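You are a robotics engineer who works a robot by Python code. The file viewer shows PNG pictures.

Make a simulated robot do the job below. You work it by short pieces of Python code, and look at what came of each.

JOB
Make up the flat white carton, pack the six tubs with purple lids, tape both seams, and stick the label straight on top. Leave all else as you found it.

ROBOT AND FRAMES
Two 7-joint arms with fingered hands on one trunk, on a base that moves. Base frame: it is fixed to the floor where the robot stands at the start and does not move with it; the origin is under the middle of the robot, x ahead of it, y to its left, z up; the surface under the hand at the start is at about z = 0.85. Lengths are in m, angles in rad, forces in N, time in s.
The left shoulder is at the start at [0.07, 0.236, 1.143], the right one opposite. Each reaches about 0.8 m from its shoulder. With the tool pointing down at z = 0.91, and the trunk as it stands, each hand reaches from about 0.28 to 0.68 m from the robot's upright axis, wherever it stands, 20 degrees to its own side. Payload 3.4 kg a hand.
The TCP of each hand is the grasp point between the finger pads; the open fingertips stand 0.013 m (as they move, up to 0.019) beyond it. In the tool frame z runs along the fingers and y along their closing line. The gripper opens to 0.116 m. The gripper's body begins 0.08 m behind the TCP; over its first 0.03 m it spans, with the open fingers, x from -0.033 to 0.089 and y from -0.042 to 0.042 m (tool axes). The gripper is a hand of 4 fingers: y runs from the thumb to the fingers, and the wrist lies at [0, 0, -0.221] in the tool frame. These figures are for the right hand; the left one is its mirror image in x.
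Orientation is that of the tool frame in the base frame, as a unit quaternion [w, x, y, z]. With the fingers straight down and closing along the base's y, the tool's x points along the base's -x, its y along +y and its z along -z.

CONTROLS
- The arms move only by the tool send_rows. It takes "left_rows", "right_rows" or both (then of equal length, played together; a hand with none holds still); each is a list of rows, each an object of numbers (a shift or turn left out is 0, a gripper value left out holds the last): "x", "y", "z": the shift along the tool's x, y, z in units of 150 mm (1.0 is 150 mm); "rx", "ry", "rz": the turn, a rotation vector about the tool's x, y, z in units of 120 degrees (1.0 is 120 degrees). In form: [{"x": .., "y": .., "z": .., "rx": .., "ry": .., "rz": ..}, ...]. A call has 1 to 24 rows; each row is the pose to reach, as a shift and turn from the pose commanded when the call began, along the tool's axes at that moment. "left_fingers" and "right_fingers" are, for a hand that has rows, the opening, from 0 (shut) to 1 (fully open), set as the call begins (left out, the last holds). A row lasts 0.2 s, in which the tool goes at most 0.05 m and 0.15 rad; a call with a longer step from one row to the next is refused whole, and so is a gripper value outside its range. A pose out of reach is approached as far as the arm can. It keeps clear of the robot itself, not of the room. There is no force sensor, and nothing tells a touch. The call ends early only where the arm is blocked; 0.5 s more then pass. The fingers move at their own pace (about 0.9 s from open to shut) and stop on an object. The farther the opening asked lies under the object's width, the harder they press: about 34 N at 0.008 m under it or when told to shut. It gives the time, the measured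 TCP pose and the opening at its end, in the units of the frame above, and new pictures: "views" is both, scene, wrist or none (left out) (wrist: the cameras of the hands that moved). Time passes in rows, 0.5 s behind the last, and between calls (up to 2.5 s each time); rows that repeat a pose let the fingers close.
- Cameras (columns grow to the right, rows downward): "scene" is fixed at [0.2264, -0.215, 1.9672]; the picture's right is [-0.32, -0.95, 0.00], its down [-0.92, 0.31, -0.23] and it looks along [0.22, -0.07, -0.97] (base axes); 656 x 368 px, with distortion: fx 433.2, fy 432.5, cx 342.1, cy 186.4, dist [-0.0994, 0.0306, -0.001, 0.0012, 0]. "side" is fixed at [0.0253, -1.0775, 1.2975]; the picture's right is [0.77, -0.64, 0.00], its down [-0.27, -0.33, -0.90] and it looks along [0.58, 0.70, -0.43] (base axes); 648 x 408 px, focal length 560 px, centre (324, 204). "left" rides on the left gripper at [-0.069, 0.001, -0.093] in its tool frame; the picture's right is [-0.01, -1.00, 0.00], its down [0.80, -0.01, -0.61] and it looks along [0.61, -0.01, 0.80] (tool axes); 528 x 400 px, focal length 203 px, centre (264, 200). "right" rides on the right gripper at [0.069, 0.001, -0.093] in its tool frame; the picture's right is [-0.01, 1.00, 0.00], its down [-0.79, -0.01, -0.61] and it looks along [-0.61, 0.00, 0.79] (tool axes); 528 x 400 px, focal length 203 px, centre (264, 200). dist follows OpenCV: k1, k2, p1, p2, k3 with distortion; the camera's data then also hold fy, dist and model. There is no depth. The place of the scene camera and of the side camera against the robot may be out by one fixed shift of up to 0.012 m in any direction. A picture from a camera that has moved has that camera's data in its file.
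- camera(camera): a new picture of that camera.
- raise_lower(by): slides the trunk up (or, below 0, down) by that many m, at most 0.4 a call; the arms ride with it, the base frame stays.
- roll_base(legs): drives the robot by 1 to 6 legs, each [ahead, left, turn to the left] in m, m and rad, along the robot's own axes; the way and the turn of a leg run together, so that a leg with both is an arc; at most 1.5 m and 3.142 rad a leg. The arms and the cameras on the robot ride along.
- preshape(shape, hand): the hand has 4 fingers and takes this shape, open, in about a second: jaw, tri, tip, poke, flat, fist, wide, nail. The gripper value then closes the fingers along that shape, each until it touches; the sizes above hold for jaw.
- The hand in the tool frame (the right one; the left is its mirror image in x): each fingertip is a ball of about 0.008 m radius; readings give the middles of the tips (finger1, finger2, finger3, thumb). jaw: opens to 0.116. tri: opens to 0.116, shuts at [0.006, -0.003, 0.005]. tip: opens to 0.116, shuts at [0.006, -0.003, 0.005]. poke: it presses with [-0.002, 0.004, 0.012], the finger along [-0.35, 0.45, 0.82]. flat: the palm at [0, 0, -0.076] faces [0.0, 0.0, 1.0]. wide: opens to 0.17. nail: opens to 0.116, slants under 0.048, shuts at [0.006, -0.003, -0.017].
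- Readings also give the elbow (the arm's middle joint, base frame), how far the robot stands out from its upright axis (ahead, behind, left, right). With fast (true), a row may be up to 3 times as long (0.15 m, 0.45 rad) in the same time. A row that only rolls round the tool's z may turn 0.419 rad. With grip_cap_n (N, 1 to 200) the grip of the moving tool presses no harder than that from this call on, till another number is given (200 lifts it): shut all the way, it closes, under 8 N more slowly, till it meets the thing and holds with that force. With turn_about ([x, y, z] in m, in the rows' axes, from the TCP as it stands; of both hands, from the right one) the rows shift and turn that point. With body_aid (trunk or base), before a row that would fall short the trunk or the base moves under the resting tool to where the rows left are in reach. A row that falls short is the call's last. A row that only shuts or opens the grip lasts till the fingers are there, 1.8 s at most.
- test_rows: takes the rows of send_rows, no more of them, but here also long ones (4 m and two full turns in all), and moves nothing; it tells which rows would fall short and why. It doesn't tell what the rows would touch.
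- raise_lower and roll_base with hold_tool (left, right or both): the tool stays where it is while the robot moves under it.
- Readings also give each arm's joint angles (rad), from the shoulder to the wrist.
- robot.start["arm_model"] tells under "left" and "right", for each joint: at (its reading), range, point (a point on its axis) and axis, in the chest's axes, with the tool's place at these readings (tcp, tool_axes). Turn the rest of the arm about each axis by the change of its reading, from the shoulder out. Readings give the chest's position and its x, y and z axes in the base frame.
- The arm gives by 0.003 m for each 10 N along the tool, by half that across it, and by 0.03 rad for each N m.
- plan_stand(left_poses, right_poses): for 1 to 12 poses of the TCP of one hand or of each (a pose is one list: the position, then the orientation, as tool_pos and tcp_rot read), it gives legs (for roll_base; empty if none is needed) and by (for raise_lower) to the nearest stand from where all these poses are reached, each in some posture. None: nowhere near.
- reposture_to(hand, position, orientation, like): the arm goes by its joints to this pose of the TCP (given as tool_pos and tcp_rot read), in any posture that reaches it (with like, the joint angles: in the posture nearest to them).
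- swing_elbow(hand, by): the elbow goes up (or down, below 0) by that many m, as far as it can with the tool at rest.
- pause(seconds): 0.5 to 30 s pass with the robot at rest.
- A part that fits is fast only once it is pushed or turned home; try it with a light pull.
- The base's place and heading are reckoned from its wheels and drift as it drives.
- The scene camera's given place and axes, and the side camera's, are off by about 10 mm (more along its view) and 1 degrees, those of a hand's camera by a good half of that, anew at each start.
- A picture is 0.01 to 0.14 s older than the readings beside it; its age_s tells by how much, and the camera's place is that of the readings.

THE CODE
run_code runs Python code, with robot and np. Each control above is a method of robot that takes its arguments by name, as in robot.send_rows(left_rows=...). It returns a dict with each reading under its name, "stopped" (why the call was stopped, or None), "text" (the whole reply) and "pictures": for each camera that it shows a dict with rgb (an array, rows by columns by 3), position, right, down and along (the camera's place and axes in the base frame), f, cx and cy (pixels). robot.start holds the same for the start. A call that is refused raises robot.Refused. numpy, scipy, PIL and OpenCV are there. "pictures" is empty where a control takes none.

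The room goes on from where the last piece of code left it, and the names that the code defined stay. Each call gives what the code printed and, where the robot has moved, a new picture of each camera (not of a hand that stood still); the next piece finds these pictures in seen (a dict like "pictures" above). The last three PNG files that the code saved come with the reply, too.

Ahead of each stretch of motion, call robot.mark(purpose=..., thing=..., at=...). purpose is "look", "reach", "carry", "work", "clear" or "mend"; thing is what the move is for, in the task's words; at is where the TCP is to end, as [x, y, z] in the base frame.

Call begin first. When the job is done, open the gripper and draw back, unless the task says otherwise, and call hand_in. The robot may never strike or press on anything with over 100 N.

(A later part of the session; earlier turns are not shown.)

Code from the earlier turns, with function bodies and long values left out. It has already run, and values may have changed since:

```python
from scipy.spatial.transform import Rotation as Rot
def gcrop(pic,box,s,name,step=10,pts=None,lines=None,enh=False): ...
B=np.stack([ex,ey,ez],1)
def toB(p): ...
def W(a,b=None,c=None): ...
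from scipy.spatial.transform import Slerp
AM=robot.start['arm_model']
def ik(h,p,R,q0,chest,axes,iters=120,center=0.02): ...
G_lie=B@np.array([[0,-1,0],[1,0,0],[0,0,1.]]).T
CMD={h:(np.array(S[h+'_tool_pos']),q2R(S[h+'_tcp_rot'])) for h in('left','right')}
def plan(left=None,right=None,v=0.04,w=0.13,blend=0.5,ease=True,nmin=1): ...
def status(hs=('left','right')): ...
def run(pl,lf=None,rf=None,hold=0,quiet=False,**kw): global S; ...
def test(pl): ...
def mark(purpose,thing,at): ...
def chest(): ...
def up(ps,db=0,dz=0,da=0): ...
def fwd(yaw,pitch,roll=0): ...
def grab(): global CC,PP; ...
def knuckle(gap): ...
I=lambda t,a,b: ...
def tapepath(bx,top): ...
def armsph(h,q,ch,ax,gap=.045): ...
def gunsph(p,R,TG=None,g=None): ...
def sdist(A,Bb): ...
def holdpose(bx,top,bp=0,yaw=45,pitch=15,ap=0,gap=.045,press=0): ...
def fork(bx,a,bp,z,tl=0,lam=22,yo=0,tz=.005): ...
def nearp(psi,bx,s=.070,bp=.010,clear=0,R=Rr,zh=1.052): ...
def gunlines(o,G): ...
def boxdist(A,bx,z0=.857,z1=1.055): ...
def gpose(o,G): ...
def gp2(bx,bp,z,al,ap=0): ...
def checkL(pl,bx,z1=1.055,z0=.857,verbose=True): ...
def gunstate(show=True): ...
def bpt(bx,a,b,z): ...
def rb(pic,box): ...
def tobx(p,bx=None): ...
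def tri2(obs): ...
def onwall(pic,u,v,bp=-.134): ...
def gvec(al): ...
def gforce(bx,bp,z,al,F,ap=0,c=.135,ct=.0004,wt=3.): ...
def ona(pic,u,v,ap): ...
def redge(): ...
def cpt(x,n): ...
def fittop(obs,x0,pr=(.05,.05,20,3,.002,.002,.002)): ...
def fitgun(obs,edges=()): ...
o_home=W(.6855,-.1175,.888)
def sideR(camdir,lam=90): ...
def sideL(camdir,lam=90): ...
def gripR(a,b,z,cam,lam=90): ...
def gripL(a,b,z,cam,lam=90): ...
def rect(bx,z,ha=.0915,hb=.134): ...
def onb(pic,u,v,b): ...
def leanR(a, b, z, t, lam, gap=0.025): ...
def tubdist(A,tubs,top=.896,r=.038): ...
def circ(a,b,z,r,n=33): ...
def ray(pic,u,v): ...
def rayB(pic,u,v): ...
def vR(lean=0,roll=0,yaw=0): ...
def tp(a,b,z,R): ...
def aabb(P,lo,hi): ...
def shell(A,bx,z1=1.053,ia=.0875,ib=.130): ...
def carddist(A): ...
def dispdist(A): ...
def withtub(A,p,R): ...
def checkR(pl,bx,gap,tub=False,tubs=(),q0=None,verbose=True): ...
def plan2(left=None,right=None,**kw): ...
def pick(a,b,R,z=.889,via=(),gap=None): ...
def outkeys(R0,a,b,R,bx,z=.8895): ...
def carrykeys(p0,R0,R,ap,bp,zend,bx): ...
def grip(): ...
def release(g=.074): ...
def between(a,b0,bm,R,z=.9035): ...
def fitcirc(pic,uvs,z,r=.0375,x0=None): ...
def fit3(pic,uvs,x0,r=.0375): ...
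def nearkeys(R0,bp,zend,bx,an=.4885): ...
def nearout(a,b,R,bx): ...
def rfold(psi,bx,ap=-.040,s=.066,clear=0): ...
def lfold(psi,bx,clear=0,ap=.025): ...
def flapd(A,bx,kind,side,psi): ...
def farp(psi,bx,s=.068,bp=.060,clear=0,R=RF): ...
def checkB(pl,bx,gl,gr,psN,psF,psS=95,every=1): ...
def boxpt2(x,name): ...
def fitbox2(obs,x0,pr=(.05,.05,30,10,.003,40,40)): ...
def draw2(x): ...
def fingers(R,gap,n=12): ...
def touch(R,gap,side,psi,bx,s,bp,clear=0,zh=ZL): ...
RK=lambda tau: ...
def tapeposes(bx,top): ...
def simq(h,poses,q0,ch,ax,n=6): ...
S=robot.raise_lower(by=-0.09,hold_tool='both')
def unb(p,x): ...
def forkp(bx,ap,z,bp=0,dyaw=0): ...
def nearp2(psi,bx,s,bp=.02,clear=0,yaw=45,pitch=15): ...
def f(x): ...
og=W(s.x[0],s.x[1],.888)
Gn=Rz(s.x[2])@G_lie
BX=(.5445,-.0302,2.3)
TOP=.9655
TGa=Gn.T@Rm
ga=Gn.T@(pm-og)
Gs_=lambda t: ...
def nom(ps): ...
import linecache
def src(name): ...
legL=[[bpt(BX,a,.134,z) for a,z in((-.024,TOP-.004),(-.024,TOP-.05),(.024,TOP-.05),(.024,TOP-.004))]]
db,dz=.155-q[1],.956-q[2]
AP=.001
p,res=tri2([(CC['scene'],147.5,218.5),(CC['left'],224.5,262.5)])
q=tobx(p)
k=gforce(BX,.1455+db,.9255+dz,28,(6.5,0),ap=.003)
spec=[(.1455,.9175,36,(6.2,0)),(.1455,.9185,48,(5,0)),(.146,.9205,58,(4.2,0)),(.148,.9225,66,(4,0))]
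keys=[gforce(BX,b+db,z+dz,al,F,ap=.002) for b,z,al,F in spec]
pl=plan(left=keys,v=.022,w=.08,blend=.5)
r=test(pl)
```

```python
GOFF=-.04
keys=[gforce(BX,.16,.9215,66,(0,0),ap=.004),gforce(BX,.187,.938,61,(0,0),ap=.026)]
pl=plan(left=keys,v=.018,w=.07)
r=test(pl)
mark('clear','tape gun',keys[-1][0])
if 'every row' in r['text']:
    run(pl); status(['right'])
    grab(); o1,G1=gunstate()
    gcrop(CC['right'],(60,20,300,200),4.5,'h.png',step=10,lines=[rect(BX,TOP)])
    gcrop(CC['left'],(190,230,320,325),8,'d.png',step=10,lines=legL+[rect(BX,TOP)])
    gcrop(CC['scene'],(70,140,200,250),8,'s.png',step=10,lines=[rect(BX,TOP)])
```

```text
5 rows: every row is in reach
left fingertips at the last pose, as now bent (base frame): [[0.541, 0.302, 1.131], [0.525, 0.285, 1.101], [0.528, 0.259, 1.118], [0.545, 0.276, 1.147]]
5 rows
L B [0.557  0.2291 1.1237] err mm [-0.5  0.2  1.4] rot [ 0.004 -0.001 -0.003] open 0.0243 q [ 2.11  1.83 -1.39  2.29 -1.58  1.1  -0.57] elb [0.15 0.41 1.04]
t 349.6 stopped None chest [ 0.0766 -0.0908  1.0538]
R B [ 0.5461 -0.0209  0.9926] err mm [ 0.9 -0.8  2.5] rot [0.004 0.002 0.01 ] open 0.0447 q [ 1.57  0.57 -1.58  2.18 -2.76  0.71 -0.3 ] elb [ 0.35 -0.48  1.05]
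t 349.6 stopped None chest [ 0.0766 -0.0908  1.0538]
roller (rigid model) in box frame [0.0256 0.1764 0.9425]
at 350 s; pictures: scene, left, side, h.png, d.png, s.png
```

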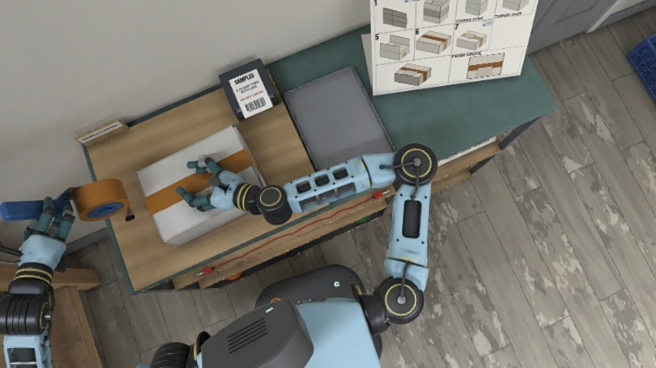

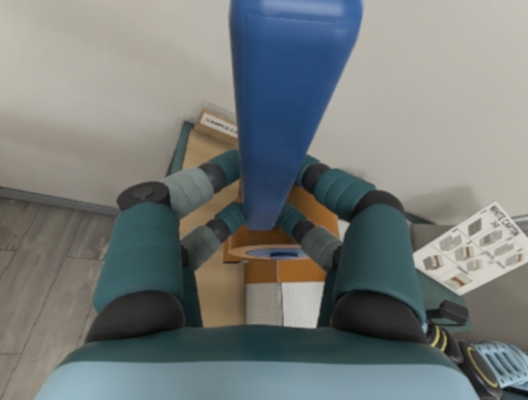

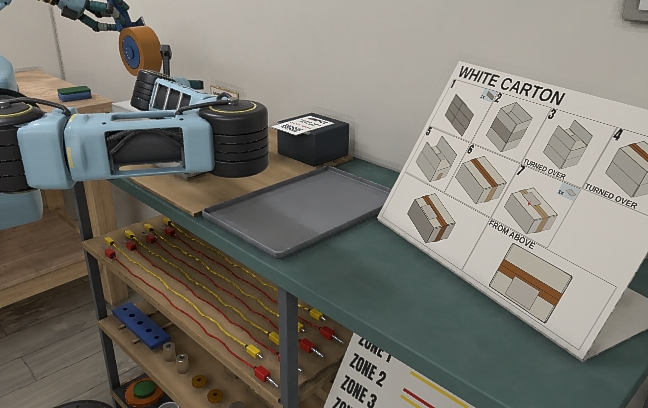

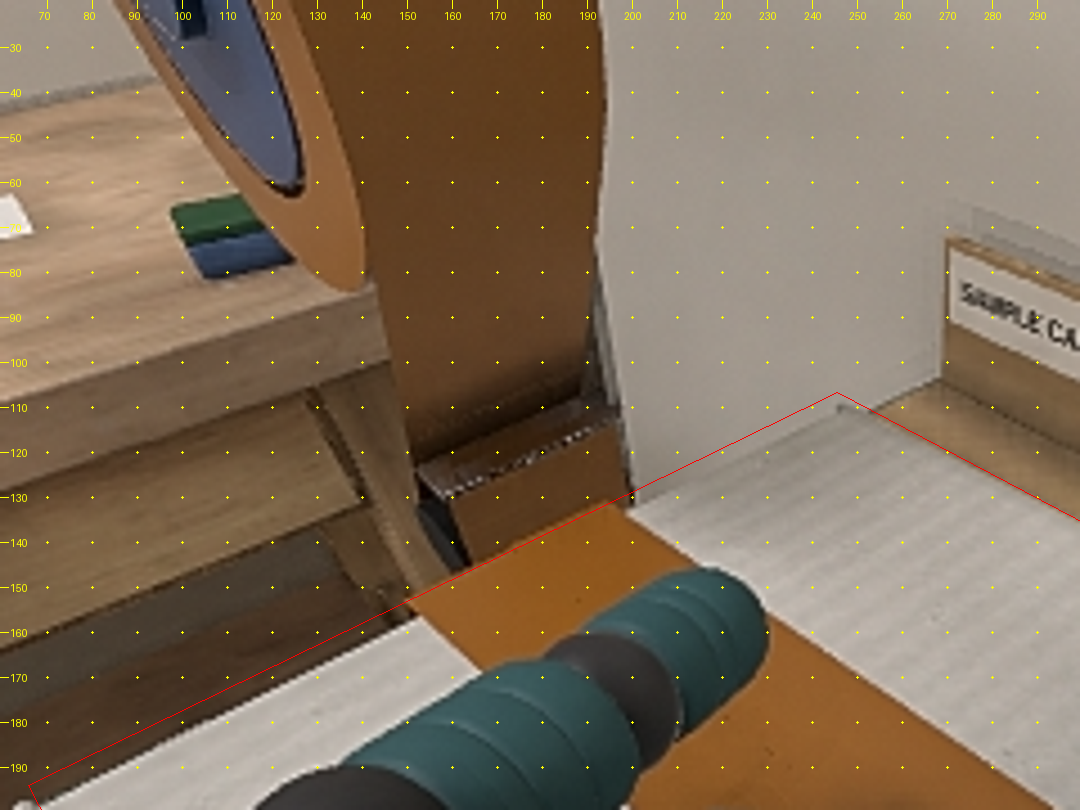

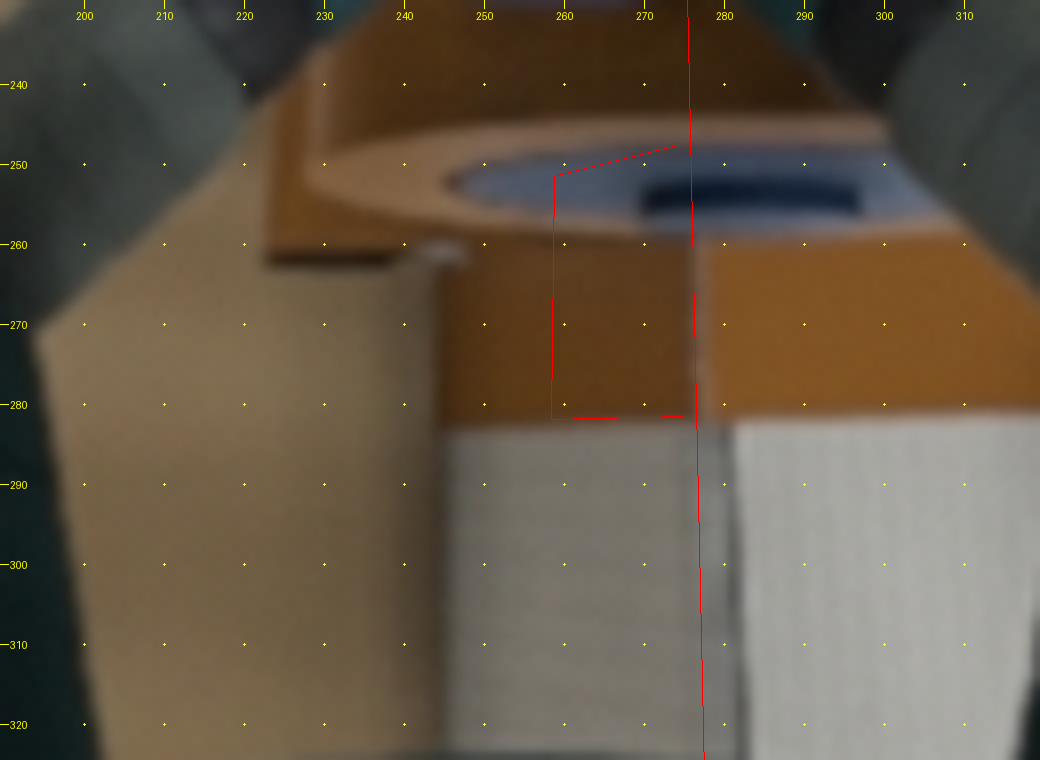

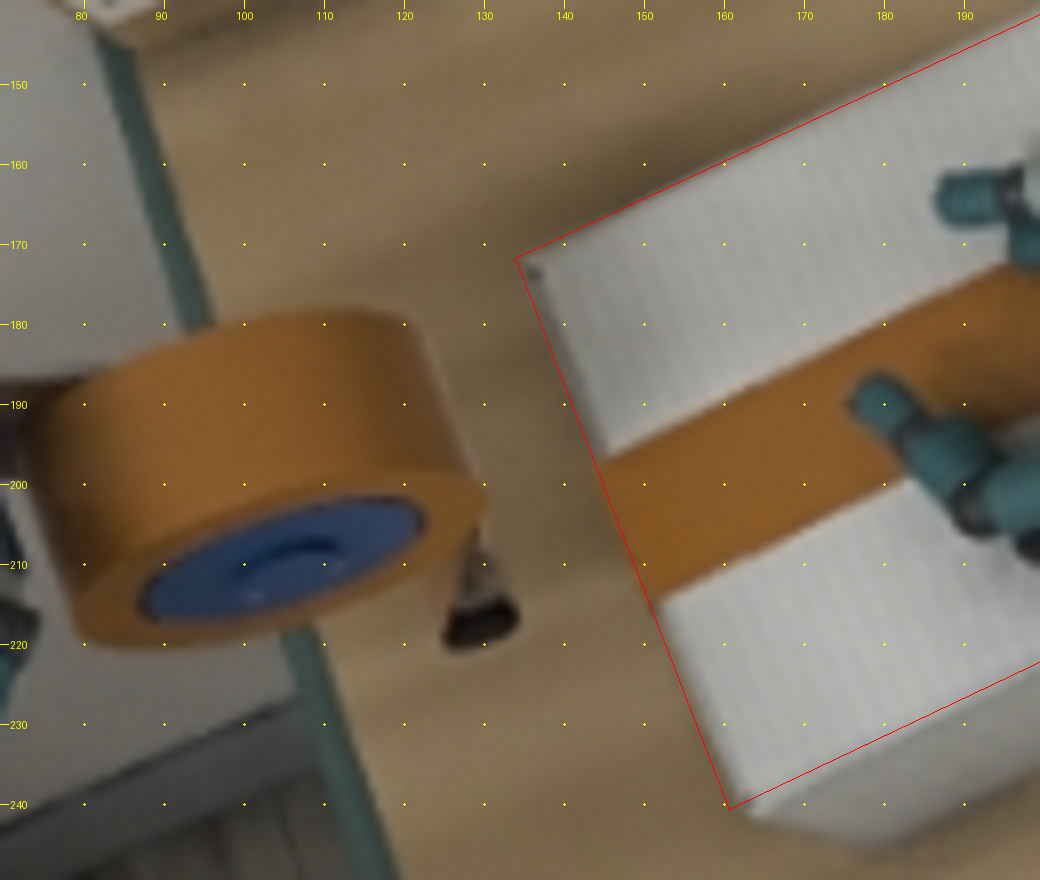

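```python
ks=sorted([k for k in linecache.cache if k.startswith('code')],key=lambda k:int(k[4:]))
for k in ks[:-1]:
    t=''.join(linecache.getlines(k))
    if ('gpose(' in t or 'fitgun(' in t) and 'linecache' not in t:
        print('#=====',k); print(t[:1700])
print('o_home',toB(o_home),'G_lie',np.round(B.T@G_lie,3),'og',toB(og),'Gn',np.round(B.T@Gn,3)); print(ga,np.round(TGa,3))
```

```text
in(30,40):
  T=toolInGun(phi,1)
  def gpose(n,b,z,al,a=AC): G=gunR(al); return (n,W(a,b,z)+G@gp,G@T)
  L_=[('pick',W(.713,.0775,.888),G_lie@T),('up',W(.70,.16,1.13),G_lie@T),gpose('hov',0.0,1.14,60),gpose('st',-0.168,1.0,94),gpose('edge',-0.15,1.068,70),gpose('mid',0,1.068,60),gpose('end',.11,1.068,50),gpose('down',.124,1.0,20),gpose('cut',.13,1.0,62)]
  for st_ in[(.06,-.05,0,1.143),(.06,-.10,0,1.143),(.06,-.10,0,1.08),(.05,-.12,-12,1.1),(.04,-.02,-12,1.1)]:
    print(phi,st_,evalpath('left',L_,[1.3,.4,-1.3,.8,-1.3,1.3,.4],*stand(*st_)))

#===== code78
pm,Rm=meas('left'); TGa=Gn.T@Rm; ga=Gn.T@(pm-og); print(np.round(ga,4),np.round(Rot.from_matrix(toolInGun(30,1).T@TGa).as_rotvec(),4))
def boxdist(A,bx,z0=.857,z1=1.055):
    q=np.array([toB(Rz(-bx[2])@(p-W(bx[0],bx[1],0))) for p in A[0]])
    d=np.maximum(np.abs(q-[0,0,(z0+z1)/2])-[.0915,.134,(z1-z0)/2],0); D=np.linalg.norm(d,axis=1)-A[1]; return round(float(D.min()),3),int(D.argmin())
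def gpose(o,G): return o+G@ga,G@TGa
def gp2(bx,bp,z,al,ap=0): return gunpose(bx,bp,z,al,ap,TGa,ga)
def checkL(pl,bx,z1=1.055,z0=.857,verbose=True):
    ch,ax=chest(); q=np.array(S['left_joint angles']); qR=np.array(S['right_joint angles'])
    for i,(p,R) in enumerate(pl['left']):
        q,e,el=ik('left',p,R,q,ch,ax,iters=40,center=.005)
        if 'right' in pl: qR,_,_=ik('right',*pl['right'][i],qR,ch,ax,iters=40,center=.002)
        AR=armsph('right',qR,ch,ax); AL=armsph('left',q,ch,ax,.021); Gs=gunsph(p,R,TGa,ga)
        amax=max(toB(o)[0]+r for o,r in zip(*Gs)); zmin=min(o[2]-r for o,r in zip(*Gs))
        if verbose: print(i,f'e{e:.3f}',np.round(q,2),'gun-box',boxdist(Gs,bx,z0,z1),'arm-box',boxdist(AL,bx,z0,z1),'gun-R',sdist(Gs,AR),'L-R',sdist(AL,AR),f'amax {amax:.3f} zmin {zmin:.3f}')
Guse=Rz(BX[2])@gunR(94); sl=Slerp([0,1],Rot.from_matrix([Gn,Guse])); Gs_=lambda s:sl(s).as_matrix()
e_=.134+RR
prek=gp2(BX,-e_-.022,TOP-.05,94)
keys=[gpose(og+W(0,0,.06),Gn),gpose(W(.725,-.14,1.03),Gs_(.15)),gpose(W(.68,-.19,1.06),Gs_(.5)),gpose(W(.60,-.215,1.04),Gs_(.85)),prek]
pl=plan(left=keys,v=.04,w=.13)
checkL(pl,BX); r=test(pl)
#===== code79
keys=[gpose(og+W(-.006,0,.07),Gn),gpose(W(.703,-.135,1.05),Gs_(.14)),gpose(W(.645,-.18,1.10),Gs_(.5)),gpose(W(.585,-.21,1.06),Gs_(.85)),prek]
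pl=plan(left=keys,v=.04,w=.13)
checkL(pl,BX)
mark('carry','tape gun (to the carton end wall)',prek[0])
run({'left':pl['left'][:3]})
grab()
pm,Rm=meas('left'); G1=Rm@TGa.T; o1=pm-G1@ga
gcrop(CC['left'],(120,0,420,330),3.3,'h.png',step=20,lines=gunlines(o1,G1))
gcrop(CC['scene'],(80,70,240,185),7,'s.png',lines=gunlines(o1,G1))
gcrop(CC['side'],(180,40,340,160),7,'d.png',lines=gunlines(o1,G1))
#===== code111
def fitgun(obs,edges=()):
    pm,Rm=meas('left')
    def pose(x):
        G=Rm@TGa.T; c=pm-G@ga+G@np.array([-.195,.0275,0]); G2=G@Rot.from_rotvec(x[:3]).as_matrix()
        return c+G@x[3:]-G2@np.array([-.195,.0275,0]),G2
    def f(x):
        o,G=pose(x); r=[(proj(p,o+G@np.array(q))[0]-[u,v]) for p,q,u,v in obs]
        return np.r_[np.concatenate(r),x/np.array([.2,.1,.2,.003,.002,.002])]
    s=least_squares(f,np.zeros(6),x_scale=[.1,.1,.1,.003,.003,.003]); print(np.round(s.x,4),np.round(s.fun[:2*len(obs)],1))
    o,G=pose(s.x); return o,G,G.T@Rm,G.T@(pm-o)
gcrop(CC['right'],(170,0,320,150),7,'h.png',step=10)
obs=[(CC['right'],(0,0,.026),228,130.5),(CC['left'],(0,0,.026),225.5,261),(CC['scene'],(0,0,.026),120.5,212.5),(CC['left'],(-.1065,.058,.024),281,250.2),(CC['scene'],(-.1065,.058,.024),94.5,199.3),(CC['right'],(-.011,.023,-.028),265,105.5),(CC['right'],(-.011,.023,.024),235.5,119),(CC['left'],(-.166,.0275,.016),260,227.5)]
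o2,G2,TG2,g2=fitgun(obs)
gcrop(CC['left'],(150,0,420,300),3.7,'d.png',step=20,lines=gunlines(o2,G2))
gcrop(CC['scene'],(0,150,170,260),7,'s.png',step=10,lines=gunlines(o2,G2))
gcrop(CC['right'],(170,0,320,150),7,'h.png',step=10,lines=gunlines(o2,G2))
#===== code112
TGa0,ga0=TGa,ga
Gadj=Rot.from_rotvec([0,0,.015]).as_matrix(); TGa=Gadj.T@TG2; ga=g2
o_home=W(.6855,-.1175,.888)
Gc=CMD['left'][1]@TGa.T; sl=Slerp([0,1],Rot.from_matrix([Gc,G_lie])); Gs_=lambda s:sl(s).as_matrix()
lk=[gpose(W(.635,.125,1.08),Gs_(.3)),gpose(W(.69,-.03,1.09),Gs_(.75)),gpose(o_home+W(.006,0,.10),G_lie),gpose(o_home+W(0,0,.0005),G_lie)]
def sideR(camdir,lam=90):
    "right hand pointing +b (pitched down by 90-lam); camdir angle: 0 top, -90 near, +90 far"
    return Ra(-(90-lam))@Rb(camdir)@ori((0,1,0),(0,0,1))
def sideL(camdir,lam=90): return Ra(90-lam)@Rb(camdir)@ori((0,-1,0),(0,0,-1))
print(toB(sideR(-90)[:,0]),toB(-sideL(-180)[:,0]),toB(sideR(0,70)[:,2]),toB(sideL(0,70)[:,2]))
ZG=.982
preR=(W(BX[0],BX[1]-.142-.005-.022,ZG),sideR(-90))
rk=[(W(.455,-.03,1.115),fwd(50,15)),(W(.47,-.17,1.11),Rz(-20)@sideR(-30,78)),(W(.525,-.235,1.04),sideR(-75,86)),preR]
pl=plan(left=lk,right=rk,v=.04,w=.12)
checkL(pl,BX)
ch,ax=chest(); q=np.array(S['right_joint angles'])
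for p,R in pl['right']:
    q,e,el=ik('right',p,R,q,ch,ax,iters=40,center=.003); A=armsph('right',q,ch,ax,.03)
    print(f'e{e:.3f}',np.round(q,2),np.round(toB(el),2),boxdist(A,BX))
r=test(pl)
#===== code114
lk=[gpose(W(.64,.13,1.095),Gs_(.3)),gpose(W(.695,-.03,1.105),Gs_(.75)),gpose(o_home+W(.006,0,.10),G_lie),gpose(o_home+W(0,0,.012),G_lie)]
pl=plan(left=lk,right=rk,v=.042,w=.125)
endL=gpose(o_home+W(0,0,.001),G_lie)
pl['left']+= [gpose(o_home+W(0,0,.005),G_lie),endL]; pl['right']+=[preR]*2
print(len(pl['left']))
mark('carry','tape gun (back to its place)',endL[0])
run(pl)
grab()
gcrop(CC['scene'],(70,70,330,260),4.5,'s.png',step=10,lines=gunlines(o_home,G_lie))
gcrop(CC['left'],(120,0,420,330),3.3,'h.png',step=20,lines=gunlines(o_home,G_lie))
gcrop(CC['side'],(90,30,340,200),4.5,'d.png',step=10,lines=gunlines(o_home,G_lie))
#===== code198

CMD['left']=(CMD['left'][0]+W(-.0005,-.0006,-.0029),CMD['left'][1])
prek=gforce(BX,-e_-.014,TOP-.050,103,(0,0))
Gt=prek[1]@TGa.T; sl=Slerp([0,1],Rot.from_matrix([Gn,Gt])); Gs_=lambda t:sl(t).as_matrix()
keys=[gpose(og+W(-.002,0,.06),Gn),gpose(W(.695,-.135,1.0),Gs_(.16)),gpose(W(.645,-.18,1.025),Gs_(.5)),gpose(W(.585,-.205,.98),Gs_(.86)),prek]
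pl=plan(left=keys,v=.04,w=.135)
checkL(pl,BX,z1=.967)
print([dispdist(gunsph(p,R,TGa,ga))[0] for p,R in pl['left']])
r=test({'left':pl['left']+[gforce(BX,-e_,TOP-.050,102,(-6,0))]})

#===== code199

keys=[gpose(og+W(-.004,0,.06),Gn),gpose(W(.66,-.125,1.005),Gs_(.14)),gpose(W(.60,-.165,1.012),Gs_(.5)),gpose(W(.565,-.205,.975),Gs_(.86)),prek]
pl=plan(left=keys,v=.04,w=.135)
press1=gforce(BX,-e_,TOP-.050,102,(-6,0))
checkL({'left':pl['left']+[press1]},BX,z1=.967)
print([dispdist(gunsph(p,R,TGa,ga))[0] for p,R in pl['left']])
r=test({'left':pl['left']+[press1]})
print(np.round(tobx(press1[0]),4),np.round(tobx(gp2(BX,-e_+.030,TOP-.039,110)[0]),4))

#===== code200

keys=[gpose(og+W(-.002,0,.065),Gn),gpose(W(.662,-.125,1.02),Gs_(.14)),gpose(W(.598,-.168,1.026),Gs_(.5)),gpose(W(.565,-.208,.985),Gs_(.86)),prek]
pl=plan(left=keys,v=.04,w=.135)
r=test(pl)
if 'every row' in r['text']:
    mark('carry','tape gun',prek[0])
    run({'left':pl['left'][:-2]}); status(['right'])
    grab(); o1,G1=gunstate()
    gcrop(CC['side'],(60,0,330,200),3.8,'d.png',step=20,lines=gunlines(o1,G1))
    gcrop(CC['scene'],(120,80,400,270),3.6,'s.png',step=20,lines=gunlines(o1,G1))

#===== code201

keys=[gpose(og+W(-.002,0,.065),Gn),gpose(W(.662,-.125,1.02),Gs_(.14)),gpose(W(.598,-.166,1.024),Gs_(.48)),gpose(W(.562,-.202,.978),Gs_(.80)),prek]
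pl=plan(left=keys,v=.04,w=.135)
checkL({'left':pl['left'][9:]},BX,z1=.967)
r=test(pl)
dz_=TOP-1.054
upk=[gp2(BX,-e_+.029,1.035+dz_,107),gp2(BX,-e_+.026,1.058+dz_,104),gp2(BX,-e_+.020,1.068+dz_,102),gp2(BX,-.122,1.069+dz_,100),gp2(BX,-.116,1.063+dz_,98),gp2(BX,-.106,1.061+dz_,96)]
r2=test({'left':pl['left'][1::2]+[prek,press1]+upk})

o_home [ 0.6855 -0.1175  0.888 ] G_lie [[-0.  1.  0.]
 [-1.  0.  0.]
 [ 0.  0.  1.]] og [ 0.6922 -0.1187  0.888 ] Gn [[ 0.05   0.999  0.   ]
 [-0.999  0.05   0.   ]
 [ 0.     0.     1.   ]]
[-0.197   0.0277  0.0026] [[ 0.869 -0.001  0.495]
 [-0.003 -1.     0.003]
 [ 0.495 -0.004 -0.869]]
at 350 s; pictures: none, as the robot has not moved
```

```python
obs=[(CC['left'],(0,0,.026),230.3,262),(CC['scene'],(0,0,.026),129.5,217.7),(CC['left'],(-.1065,.058,.024),284,251.5),(CC['scene'],(-.1065,.058,.024),104.5,209),(CC['right'],(-.011,.023,-.028),195.5,113.5),(CC['right'],(-.011,.023,.024),157.5,129),(CC['left'],(-.166,.0275,.016),261.5,227.5),(CC['side'],(-.1065,.058,.024),130,52.5)]
o2,G2,TG2,g2=fitgun(obs)
gcrop(CC['left'],(150,0,420,300),3.5,'d.png',step=20,lines=gunlines(o2,G2))
gcrop(CC['scene'],(0,150,170,260),6.5,'s.png',step=10,lines=gunlines(o2,G2))
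gcrop(CC['side'],(375,130,620,345),5,'h.png',step=0)
print(np.round(g2,4),np.round(Rot.from_matrix(TGa@TG2.T).as_rotvec(),3))
```

```text
[-0.0086  0.007  -0.1177 -0.0004  0.003   0.0009] [-1.1  1.4 -0.3  0.9  0.8  0.1  1.  -0.1  1.8 -1.5 -0.3  1.1 -1.4 -0.1  1.3 -1.6]
[-0.1963  0.0245  0.0017] [-0.009  0.007 -0.118]
at 350 s; pictures: d.png, s.png, h.png
```

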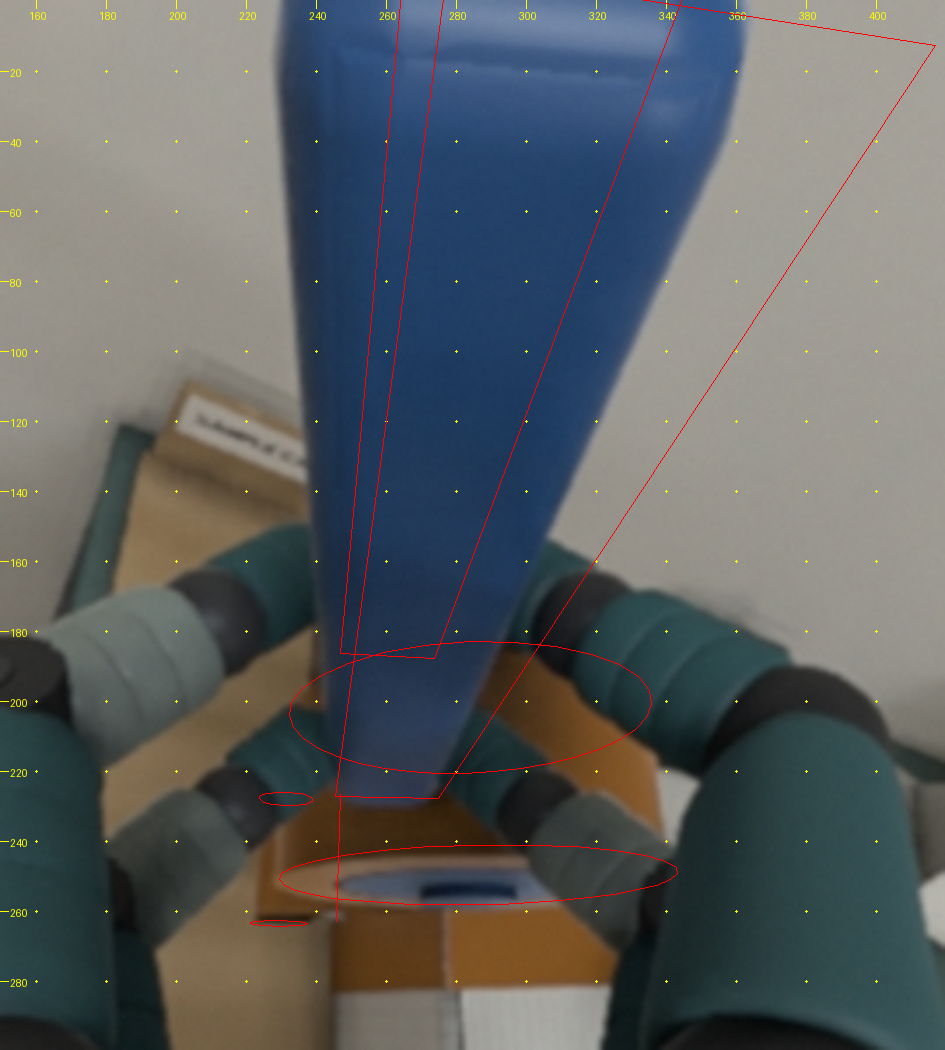

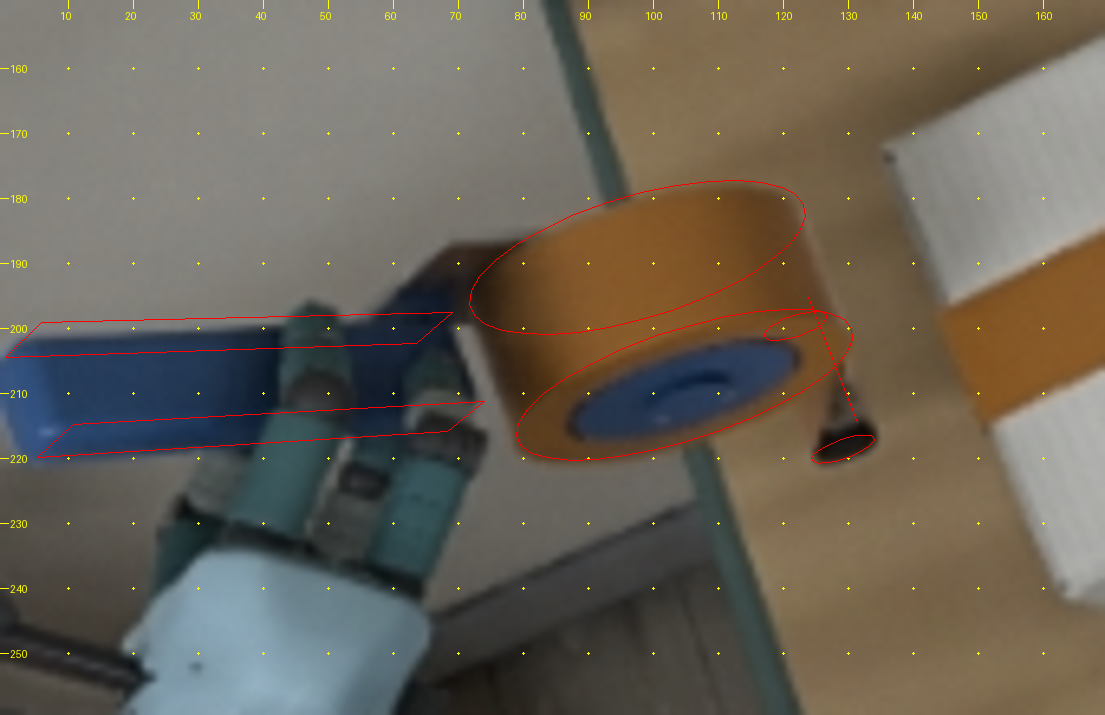

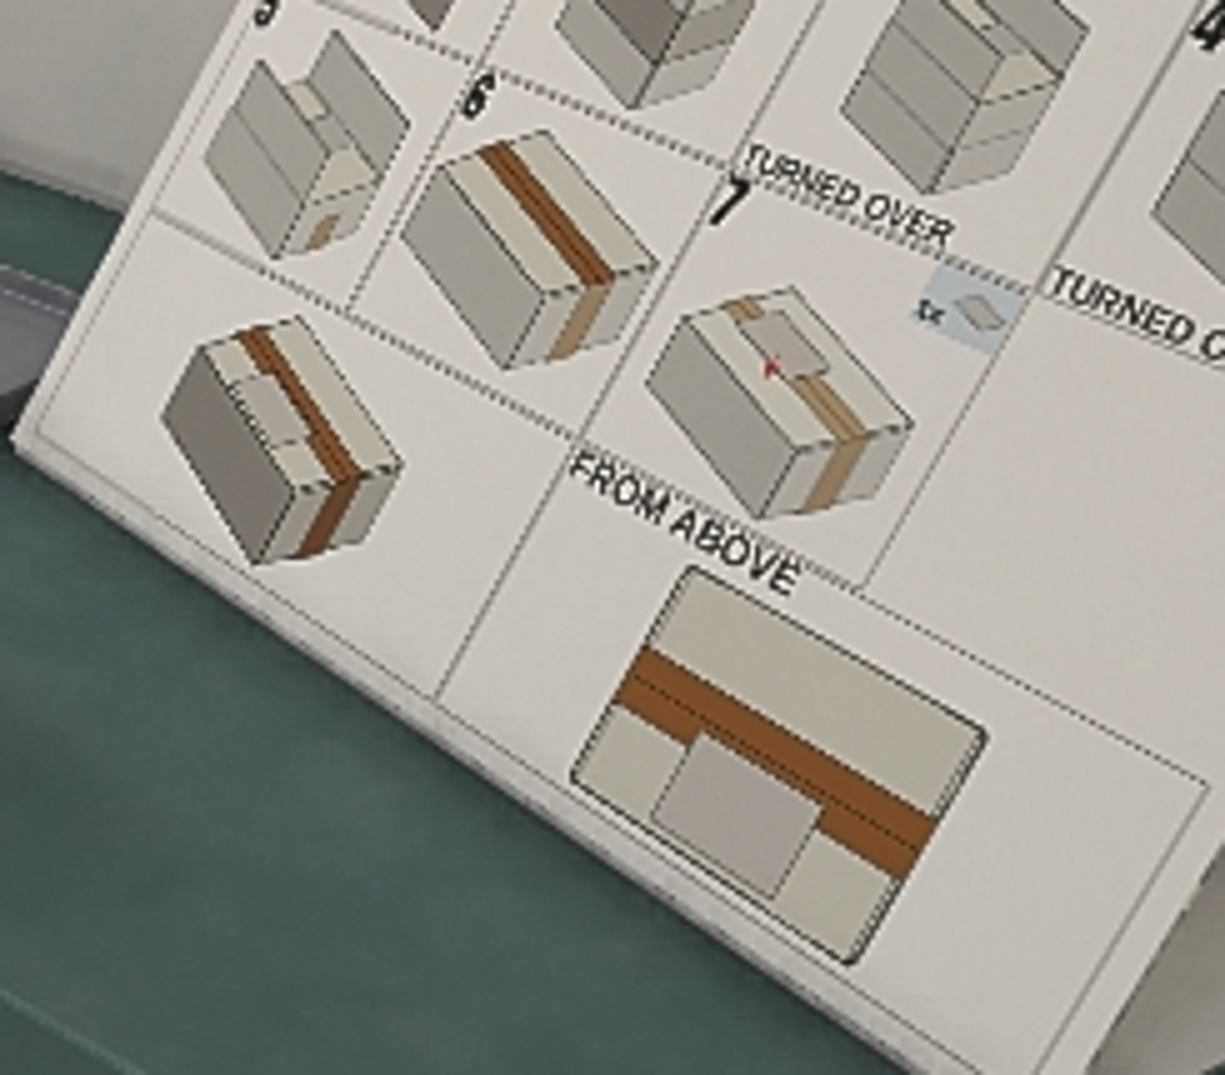

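```python
for n in['knuckle','spheres','fingers','chest','sdist','carddist','aabb','Rb','Ra']:
    r=src(n); print(r[1] if r else n)
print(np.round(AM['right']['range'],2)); print([ (g,np.round(knuckle(g),4)) for g in(0,.006,.02,.03,.045)])
ch,ax=chest(); q0=np.array(S['right_joint angles'])
for roll in(90,-90): print(roll,toB(fwd(0,0,roll)[:,0]),toB(fwd(0,0,roll)[:,1]))
def RL(yaw,pitch): return fwd(yaw,pitch,90)
for yaw,pitch in[(0,10),(5,15),(5,22),(8,30)]:
    L=[('mid',W(.56,-.17,1.06),fwd(25,18,45)),('pre',W(.63,-.228,.95),RL(yaw,pitch)),('pick',W(.665,-.2255,.934),RL(yaw,pitch)),('out',W(.62,-.22,1.03),RL(yaw+15,pitch)),('near',W(.50,-.085,1.005),RL(yaw+92,22)),('near38',W(.50,-.085,.985),RL(yaw+92,38)),('far',W(.59,-.085,1.005),RL(yaw+92,22)),('far38',W(.59,-.085,.985),RL(yaw+92,38))]
    print(yaw,pitch)
    for n,e,q,el in simq('right',L,q0,ch,ax): print('  ',n,round(e,3),np.round(q,2),np.round(toB(el),2),boxdist(armsph('right',q,ch,ax,.02),BX,z1=TOP))
```

```text
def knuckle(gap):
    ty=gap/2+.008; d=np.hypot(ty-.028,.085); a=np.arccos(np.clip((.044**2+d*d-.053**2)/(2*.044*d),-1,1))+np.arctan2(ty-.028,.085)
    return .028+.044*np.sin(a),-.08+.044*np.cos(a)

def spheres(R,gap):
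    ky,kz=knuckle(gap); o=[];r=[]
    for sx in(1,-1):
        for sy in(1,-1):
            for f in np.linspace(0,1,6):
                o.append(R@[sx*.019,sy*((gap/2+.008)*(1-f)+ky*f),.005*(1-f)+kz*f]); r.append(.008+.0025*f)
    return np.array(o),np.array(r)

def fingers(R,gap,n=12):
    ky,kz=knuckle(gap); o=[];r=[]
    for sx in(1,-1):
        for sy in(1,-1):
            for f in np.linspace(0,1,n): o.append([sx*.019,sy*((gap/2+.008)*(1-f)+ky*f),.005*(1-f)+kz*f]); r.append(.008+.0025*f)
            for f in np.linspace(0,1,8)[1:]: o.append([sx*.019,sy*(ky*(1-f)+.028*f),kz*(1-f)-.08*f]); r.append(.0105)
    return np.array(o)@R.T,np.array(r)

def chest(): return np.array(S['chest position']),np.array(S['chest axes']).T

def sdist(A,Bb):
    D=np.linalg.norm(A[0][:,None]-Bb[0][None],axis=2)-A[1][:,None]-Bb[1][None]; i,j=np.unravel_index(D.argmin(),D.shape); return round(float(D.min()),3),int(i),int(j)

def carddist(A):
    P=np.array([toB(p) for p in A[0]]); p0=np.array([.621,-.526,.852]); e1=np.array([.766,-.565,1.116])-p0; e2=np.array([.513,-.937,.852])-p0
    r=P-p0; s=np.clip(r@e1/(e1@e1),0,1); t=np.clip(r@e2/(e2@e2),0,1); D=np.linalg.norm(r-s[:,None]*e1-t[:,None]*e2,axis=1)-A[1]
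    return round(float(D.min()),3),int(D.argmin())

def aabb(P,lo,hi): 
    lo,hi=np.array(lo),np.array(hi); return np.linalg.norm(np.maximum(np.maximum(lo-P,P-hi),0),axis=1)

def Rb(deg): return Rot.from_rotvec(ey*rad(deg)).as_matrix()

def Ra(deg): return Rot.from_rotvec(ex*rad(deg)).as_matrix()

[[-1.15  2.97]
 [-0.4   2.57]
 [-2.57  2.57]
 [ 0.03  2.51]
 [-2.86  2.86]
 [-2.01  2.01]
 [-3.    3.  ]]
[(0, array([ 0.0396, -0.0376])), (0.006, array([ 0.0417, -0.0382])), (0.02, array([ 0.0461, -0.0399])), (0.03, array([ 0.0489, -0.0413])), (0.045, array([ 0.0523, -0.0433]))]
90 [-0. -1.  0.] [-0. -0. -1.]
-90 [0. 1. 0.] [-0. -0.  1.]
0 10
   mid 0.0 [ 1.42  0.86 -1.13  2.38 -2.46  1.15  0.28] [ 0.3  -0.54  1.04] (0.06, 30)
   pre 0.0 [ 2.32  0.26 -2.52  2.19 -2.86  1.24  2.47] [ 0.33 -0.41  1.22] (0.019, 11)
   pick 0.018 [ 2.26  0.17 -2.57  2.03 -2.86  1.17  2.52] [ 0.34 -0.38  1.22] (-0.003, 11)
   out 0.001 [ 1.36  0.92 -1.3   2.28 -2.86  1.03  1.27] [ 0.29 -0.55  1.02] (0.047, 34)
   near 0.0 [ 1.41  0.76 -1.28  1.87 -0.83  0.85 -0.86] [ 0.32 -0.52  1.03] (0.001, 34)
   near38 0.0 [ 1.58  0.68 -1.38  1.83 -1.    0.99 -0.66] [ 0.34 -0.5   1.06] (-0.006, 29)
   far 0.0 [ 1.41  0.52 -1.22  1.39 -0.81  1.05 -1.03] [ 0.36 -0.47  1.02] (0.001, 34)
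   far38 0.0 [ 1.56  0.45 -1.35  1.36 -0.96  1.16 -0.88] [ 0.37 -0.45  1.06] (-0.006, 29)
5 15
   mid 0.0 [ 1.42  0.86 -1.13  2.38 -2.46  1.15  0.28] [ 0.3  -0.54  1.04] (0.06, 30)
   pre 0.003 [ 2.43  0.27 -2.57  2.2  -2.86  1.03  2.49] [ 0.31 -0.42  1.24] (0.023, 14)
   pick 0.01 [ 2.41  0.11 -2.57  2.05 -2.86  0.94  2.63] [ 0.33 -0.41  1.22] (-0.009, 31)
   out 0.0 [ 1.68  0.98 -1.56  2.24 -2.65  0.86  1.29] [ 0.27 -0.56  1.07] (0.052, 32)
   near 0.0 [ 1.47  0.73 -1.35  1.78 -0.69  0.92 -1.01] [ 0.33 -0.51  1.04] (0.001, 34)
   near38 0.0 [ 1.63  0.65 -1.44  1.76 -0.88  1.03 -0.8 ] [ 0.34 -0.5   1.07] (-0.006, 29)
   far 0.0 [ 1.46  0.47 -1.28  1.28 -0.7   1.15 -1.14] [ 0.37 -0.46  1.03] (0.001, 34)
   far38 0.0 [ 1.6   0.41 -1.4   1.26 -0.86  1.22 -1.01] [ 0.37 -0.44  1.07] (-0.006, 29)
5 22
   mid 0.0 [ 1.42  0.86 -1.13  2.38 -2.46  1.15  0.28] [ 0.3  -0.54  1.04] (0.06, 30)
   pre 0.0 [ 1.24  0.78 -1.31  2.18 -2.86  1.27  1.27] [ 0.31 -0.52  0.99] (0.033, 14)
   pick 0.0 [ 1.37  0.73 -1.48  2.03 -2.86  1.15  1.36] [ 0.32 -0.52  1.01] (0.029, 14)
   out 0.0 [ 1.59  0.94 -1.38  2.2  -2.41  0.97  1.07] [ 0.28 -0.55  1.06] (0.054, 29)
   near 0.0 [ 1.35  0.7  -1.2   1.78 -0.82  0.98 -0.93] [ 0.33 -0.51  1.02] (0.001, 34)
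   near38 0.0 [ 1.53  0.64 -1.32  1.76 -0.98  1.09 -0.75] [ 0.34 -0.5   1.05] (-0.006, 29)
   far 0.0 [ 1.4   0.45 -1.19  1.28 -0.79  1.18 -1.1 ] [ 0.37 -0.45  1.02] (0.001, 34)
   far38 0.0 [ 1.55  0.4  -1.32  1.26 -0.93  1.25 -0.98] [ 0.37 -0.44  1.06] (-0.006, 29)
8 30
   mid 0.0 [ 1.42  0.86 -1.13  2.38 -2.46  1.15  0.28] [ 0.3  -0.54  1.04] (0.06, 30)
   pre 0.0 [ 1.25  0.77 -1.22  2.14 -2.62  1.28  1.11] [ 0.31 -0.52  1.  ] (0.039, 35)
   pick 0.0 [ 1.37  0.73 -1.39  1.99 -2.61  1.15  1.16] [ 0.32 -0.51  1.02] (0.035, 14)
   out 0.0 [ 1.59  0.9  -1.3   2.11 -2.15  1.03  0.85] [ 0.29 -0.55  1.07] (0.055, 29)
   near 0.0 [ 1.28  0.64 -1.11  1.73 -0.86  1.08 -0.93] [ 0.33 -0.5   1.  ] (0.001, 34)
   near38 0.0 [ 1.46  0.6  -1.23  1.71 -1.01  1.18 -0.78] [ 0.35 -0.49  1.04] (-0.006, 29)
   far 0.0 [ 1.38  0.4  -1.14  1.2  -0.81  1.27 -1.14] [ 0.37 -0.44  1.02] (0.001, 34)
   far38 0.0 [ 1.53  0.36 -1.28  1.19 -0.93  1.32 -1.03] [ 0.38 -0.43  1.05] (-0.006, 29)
at 350 s; pictures: none, as the robot has not moved
```

```python
TGa_pick,ga_pick=TGa.copy(),ga.copy()
TGa=Rot.from_rotvec([0,0,.018]).as_matrix().T@TG2; ga=np.array([-.1965,.0262,.002])
print(np.round(Rot.from_matrix(TGa_pick@TGa.T).as_rotvec(),3))
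Gc=CMD['left'][1]@TGa.T; sl=Slerp([0,1],Rot.from_matrix([Gc,G_lie])); Gs_=lambda s:sl(s).as_matrix()
oh=o_home+W(.003,0,0)
lk=[gpose(W(.635,.150,.965),Gs_(.33)),gpose(W(.688,.04,.962),Gs_(.76)),gpose(oh+W(.002,.012,.05),G_lie),gpose(oh+W(0,0,.012),G_lie)]
PIT,YAW=25,4
Rp=RL(YAW,PIT)
pickP=tp(.674,-.2245,.932,Rp)
preP=(pickP[0]+W(-.035,-.0025,.006),Rp)
rk=[up(CMD['right'],dz=.022,da=-.004,db=-.012),(W(.545,-.13,1.04),fwd(32,20,40)),(W(.585,-.222,.995),fwd(10,25,82)),preP]
pl=plan(left=lk,right=rk,v=.04,w=.125)
checkL(pl,BX,z1=.967)
q=np.array(S['right_joint angles'])
for p,R in pl['right']:
    q,e,el=ik('right',p,R,q,ch,ax,iters=40,center=.003); A=armsph('right',q,ch,ax,.03)
    print(f'e{e:.3f}',np.round(toB(p),3),np.round(q,2),np.round(toB(el),2),boxdist(A,BX,z1=TOP),dispdist(A))
r=test(pl)
```

```text
[-0.009  0.007 -0.1  ]
0 e0.000 [ 2.08  1.76 -1.4   2.21 -1.6   1.12 -0.52] gun-box (0.024, 4) arm-box (0.173, 23) gun-R (0.103, 3, 23) L-R (0.215, 24, 23) amax 0.637 zmin 0.924
1 e0.000 [ 2.05  1.65 -1.4   2.08 -1.6   1.18 -0.45] gun-box (0.024, 4) arm-box (0.178, 23) gun-R (0.118, 3, 23) L-R (0.228, 25, 23) amax 0.661 zmin 0.926
2 e0.000 [ 2.03  1.54 -1.41  1.93 -1.59  1.24 -0.41] gun-box (0.024, 4) arm-box (0.182, 23) gun-R (0.135, 3, 23) L-R (0.244, 26, 23) amax 0.685 zmin 0.929
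3 e0.000 [ 2.02  1.42 -1.41  1.76 -1.57  1.3  -0.38] gun-box (0.025, 4) arm-box (0.189, 23) gun-R (0.153, 4, 23) L-R (0.263, 26, 23) amax 0.710 zmin 0.935
4 e0.000 [ 2.01  1.32 -1.42  1.59 -1.54  1.35 -0.35] gun-box (0.024, 4) arm-box (0.191, 17) gun-R (0.162, 2, 23) L-R (0.281, 25, 23) amax 0.732 zmin 0.939
5 e0.000 [ 2.    1.23 -1.44  1.46 -1.52  1.39 -0.3 ] gun-box (0.012, 2) arm-box (0.186, 17) gun-R (0.164, 2, 35) L-R (0.287, 0, 11) amax 0.748 zmin 0.940
6 e0.000 [ 1.98  1.15 -1.45  1.36 -1.49  1.43 -0.25] gun-box (-0.004, 2) arm-box (0.175, 17) gun-R (0.165, 2, 35) L-R (0.291, 0, 11) amax 0.761 zmin 0.938
7 e0.000 [ 1.96  1.08 -1.46  1.26 -1.46  1.46 -0.19] gun-box (-0.005, 2) arm-box (0.164, 17) gun-R (0.165, 2, 35) L-R (0.295, 0, 11) amax 0.772 zmin 0.936
8 e0.000 [ 1.94  1.01 -1.48  1.15 -1.43  1.49 -0.15] gun-box (0.003, 2) arm-box (0.154, 17) gun-R (0.169, 2, 35) L-R (0.3, 0, 11) amax 0.783 zmin 0.934
9 e0.000 [ 1.91  0.93 -1.49  1.01 -1.39  1.52 -0.11] gun-box (0.013, 2) arm-box (0.145, 17) gun-R (0.174, 2, 35) L-R (0.305, 0, 11) amax 0.795 zmin 0.934
10 e0.000 [ 1.89  0.84 -1.49  0.88 -1.35  1.56 -0.09] gun-box (0.023, 2) arm-box (0.137, 17) gun-R (0.18, 2, 35) L-R (0.311, 0, 11) amax 0.805 zmin 0.933
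11 e0.000 [ 1.86  0.78 -1.5   0.78 -1.32  1.58 -0.06] gun-box (0.031, 2) arm-box (0.126, 18) gun-R (0.18, 2, 35) L-R (0.315, 0, 11) amax 0.812 zmin 0.932
12 e0.000 [ 1.84  0.74 -1.5   0.73 -1.29  1.59 -0.01] gun-box (0.035, 2) arm-box (0.113, 19) gun-R (0.177, 2, 35) L-R (0.318, 0, 11) amax 0.815 zmin 0.930
13 e0.000 [ 1.81  0.73 -1.49  0.75 -1.26  1.59  0.06] gun-box (0.036, 2) arm-box (0.097, 19) gun-R (0.168, 2, 35) L-R (0.316, 22, 35) amax 0.815 zmin 0.927
14 e0.000 [ 1.79  0.72 -1.49  0.78 -1.24  1.58  0.13] gun-box (0.035, 2) arm-box (0.081, 20) gun-R (0.159, 2, 35) L-R (0.307, 22, 35) amax 0.814 zmin 0.919
15 e0.000 [ 1.76  0.72 -1.49  0.81 -1.22  1.57  0.2 ] gun-box (0.035, 2) arm-box (0.066, 21) gun-R (0.15, 2, 35) L-R (0.299, 21, 35) amax 0.813 zmin 0.910
16 e0.000 [ 1.74  0.71 -1.49  0.83 -1.19  1.56  0.27] gun-box (0.036, 2) arm-box (0.053, 21) gun-R (0.142, 2, 35) L-R (0.292, 21, 35) amax 0.811 zmin 0.901
17 e0.000 [ 1.72  0.7  -1.49  0.85 -1.17  1.54  0.33] gun-box (0.037, 2) arm-box (0.042, 22) gun-R (0.135, 2, 35) L-R (0.286, 20, 35) amax 0.810 zmin 0.892
18 e0.000 [ 1.69  0.68 -1.49  0.87 -1.15  1.52  0.39] gun-box (0.038, 2) arm-box (0.034, 22) gun-R (0.127, 2, 35) L-R (0.28, 20, 35) amax 0.809 zmin 0.883
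19 e0.000 [ 1.66  0.68 -1.49  0.9  -1.13  1.5   0.43] gun-box (0.039, 2) arm-box (0.027, 34) gun-R (0.115, 2, 35) L-R (0.273, 19, 35) amax 0.808 zmin 0.869
20 e0.000 [ 1.62  0.69 -1.49  0.94 -1.13  1.45  0.44] gun-box (0.037, 0) arm-box (0.025, 34) gun-R (0.095, 2, 35) L-R (0.264, 17, 35) amax 0.807 zmin 0.849
21 e0.000 [ 1.61  0.69 -1.5   0.95 -1.14  1.43  0.44] gun-box (0.037, 0) arm-box (0.024, 34) gun-R (0.088, 2, 35) L-R (0.26, 17, 35) amax 0.806 zmin 0.840
e0.000 [ 0.545 -0.022  0.993] [ 1.56  0.57 -1.58  2.18 -2.76  0.72 -0.3 ] [ 0.35 -0.48  1.05] (-0.0, 29) (0.143, 34)
e0.000 [ 0.544 -0.024  0.997] [ 1.57  0.58 -1.57  2.19 -2.74  0.73 -0.31] [ 0.35 -0.48  1.05] (0.004, 29) (0.144, 34)
e0.000 [ 0.543 -0.026  1.002] [ 1.57  0.59 -1.56  2.19 -2.72  0.73 -0.32] [ 0.35 -0.48  1.06] (0.009, 29) (0.145, 34)
e0.000 [ 0.542 -0.029  1.006] [ 1.58  0.6  -1.55  2.2  -2.7   0.73 -0.33] [ 0.35 -0.49  1.06] (0.013, 29) (0.146, 34)
e0.000 [ 0.542 -0.034  1.011] [ 1.58  0.62 -1.53  2.22 -2.68  0.74 -0.32] [ 0.35 -0.49  1.06] (0.017, 29) (0.145, 34)
e0.000 [ 0.542 -0.044  1.015] [ 1.56  0.64 -1.5   2.24 -2.66  0.77 -0.28] [ 0.34 -0.5   1.05] (0.02, 29) (0.144, 34)
e0.000 [ 0.542 -0.058  1.02 ] [ 1.54  0.67 -1.46  2.27 -2.64  0.82 -0.2 ] [ 0.34 -0.5   1.05] (0.023, 29) (0.142, 34)
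e0.000 [ 0.543 -0.073  1.024] [ 1.52  0.7  -1.41  2.3  -2.62  0.88 -0.12] [ 0.33 -0.51  1.05] (0.025, 29) (0.142, 34)
e0.000 [ 0.543 -0.087  1.028] [ 1.5   0.73 -1.37  2.33 -2.58  0.93 -0.03] [ 0.33 -0.52  1.04] (0.028, 29) (0.142, 32)
e0.000 [ 0.544 -0.102  1.032] [ 1.49  0.76 -1.33  2.35 -2.54  0.98  0.05] [ 0.32 -0.52  1.04] (0.03, 34) (0.141, 30)
e0.000 [ 0.545 -0.116  1.035] [ 1.48  0.78 -1.29  2.36 -2.51  1.02  0.14] [ 0.32 -0.53  1.04] (0.031, 34) (0.137, 17)
e0.000 [ 0.547 -0.13   1.035] [ 1.46  0.8  -1.26  2.37 -2.5   1.07  0.24] [ 0.31 -0.53  1.04] (0.03, 33) (0.131, 17)
e0.000 [ 0.551 -0.143  1.033] [ 1.43  0.82 -1.24  2.38 -2.51  1.11  0.34] [ 0.31 -0.53  1.04] (0.027, 32) (0.123, 17)
e0.000 [ 0.556 -0.155  1.028] [ 1.4   0.83 -1.22  2.39 -2.54  1.15  0.45] [ 0.31 -0.53  1.03] (0.023, 31) (0.115, 17)
e0.000 [ 0.561 -0.167  1.022] [ 1.37  0.83 -1.21  2.39 -2.57  1.19  0.56] [ 0.3  -0.54  1.02] (0.019, 30) (0.108, 17)
e0.000 [ 0.566 -0.179  1.016] [ 1.34  0.84 -1.2   2.39 -2.6   1.23  0.66] [ 0.3  -0.54  1.02] (0.016, 29) (0.1, 17)
e0.000 [ 0.571 -0.191  1.01 ] [ 1.32  0.84 -1.18  2.38 -2.61  1.27  0.76] [ 0.3  -0.54  1.01] (0.018, 29) (0.093, 17)
e0.000 [ 0.577 -0.203  1.004] [ 1.3   0.84 -1.17  2.37 -2.62  1.3   0.86] [ 0.3  -0.54  1.01] (0.024, 29) (0.087, 17)
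e0.000 [ 0.584 -0.214  0.997] [ 1.27  0.83 -1.16  2.34 -2.63  1.34  0.95] [ 0.3  -0.54  1.01] (0.031, 29) (0.078, 17)
e0.000 [ 0.596 -0.223  0.982] [ 1.24  0.81 -1.17  2.3  -2.67  1.35  1.05] [ 0.3  -0.53  1.  ] (0.037, 29) (0.062, 17)
e0.000 [ 0.623 -0.226  0.953] [ 1.18  0.76 -1.21  2.2  -2.79  1.33  1.15] [ 0.31 -0.52  0.98] (0.034, 14) (0.032, 17)
e0.000 [ 0.634 -0.227  0.94 ] [ 1.16  0.73 -1.23  2.14 -2.83  1.31  1.2 ] [ 0.31 -0.51  0.98] (0.029, 14) (0.018, 23)
22 rows: every row is in reach
left fingertips at the last pose, as now bent (base frame): [[0.686, 0.16, 0.892], [0.69, 0.127, 0.911], [0.721, 0.134, 0.912], [0.717, 0.166, 0.893]]
right fingertips at the last pose, as now bent (base frame): [[0.65, -0.185, 0.909], [0.644, -0.148, 0.909], [0.669, -0.143, 0.964], [0.675, -0.18, 0.963]]
at 350 s; pictures: scene, side
```

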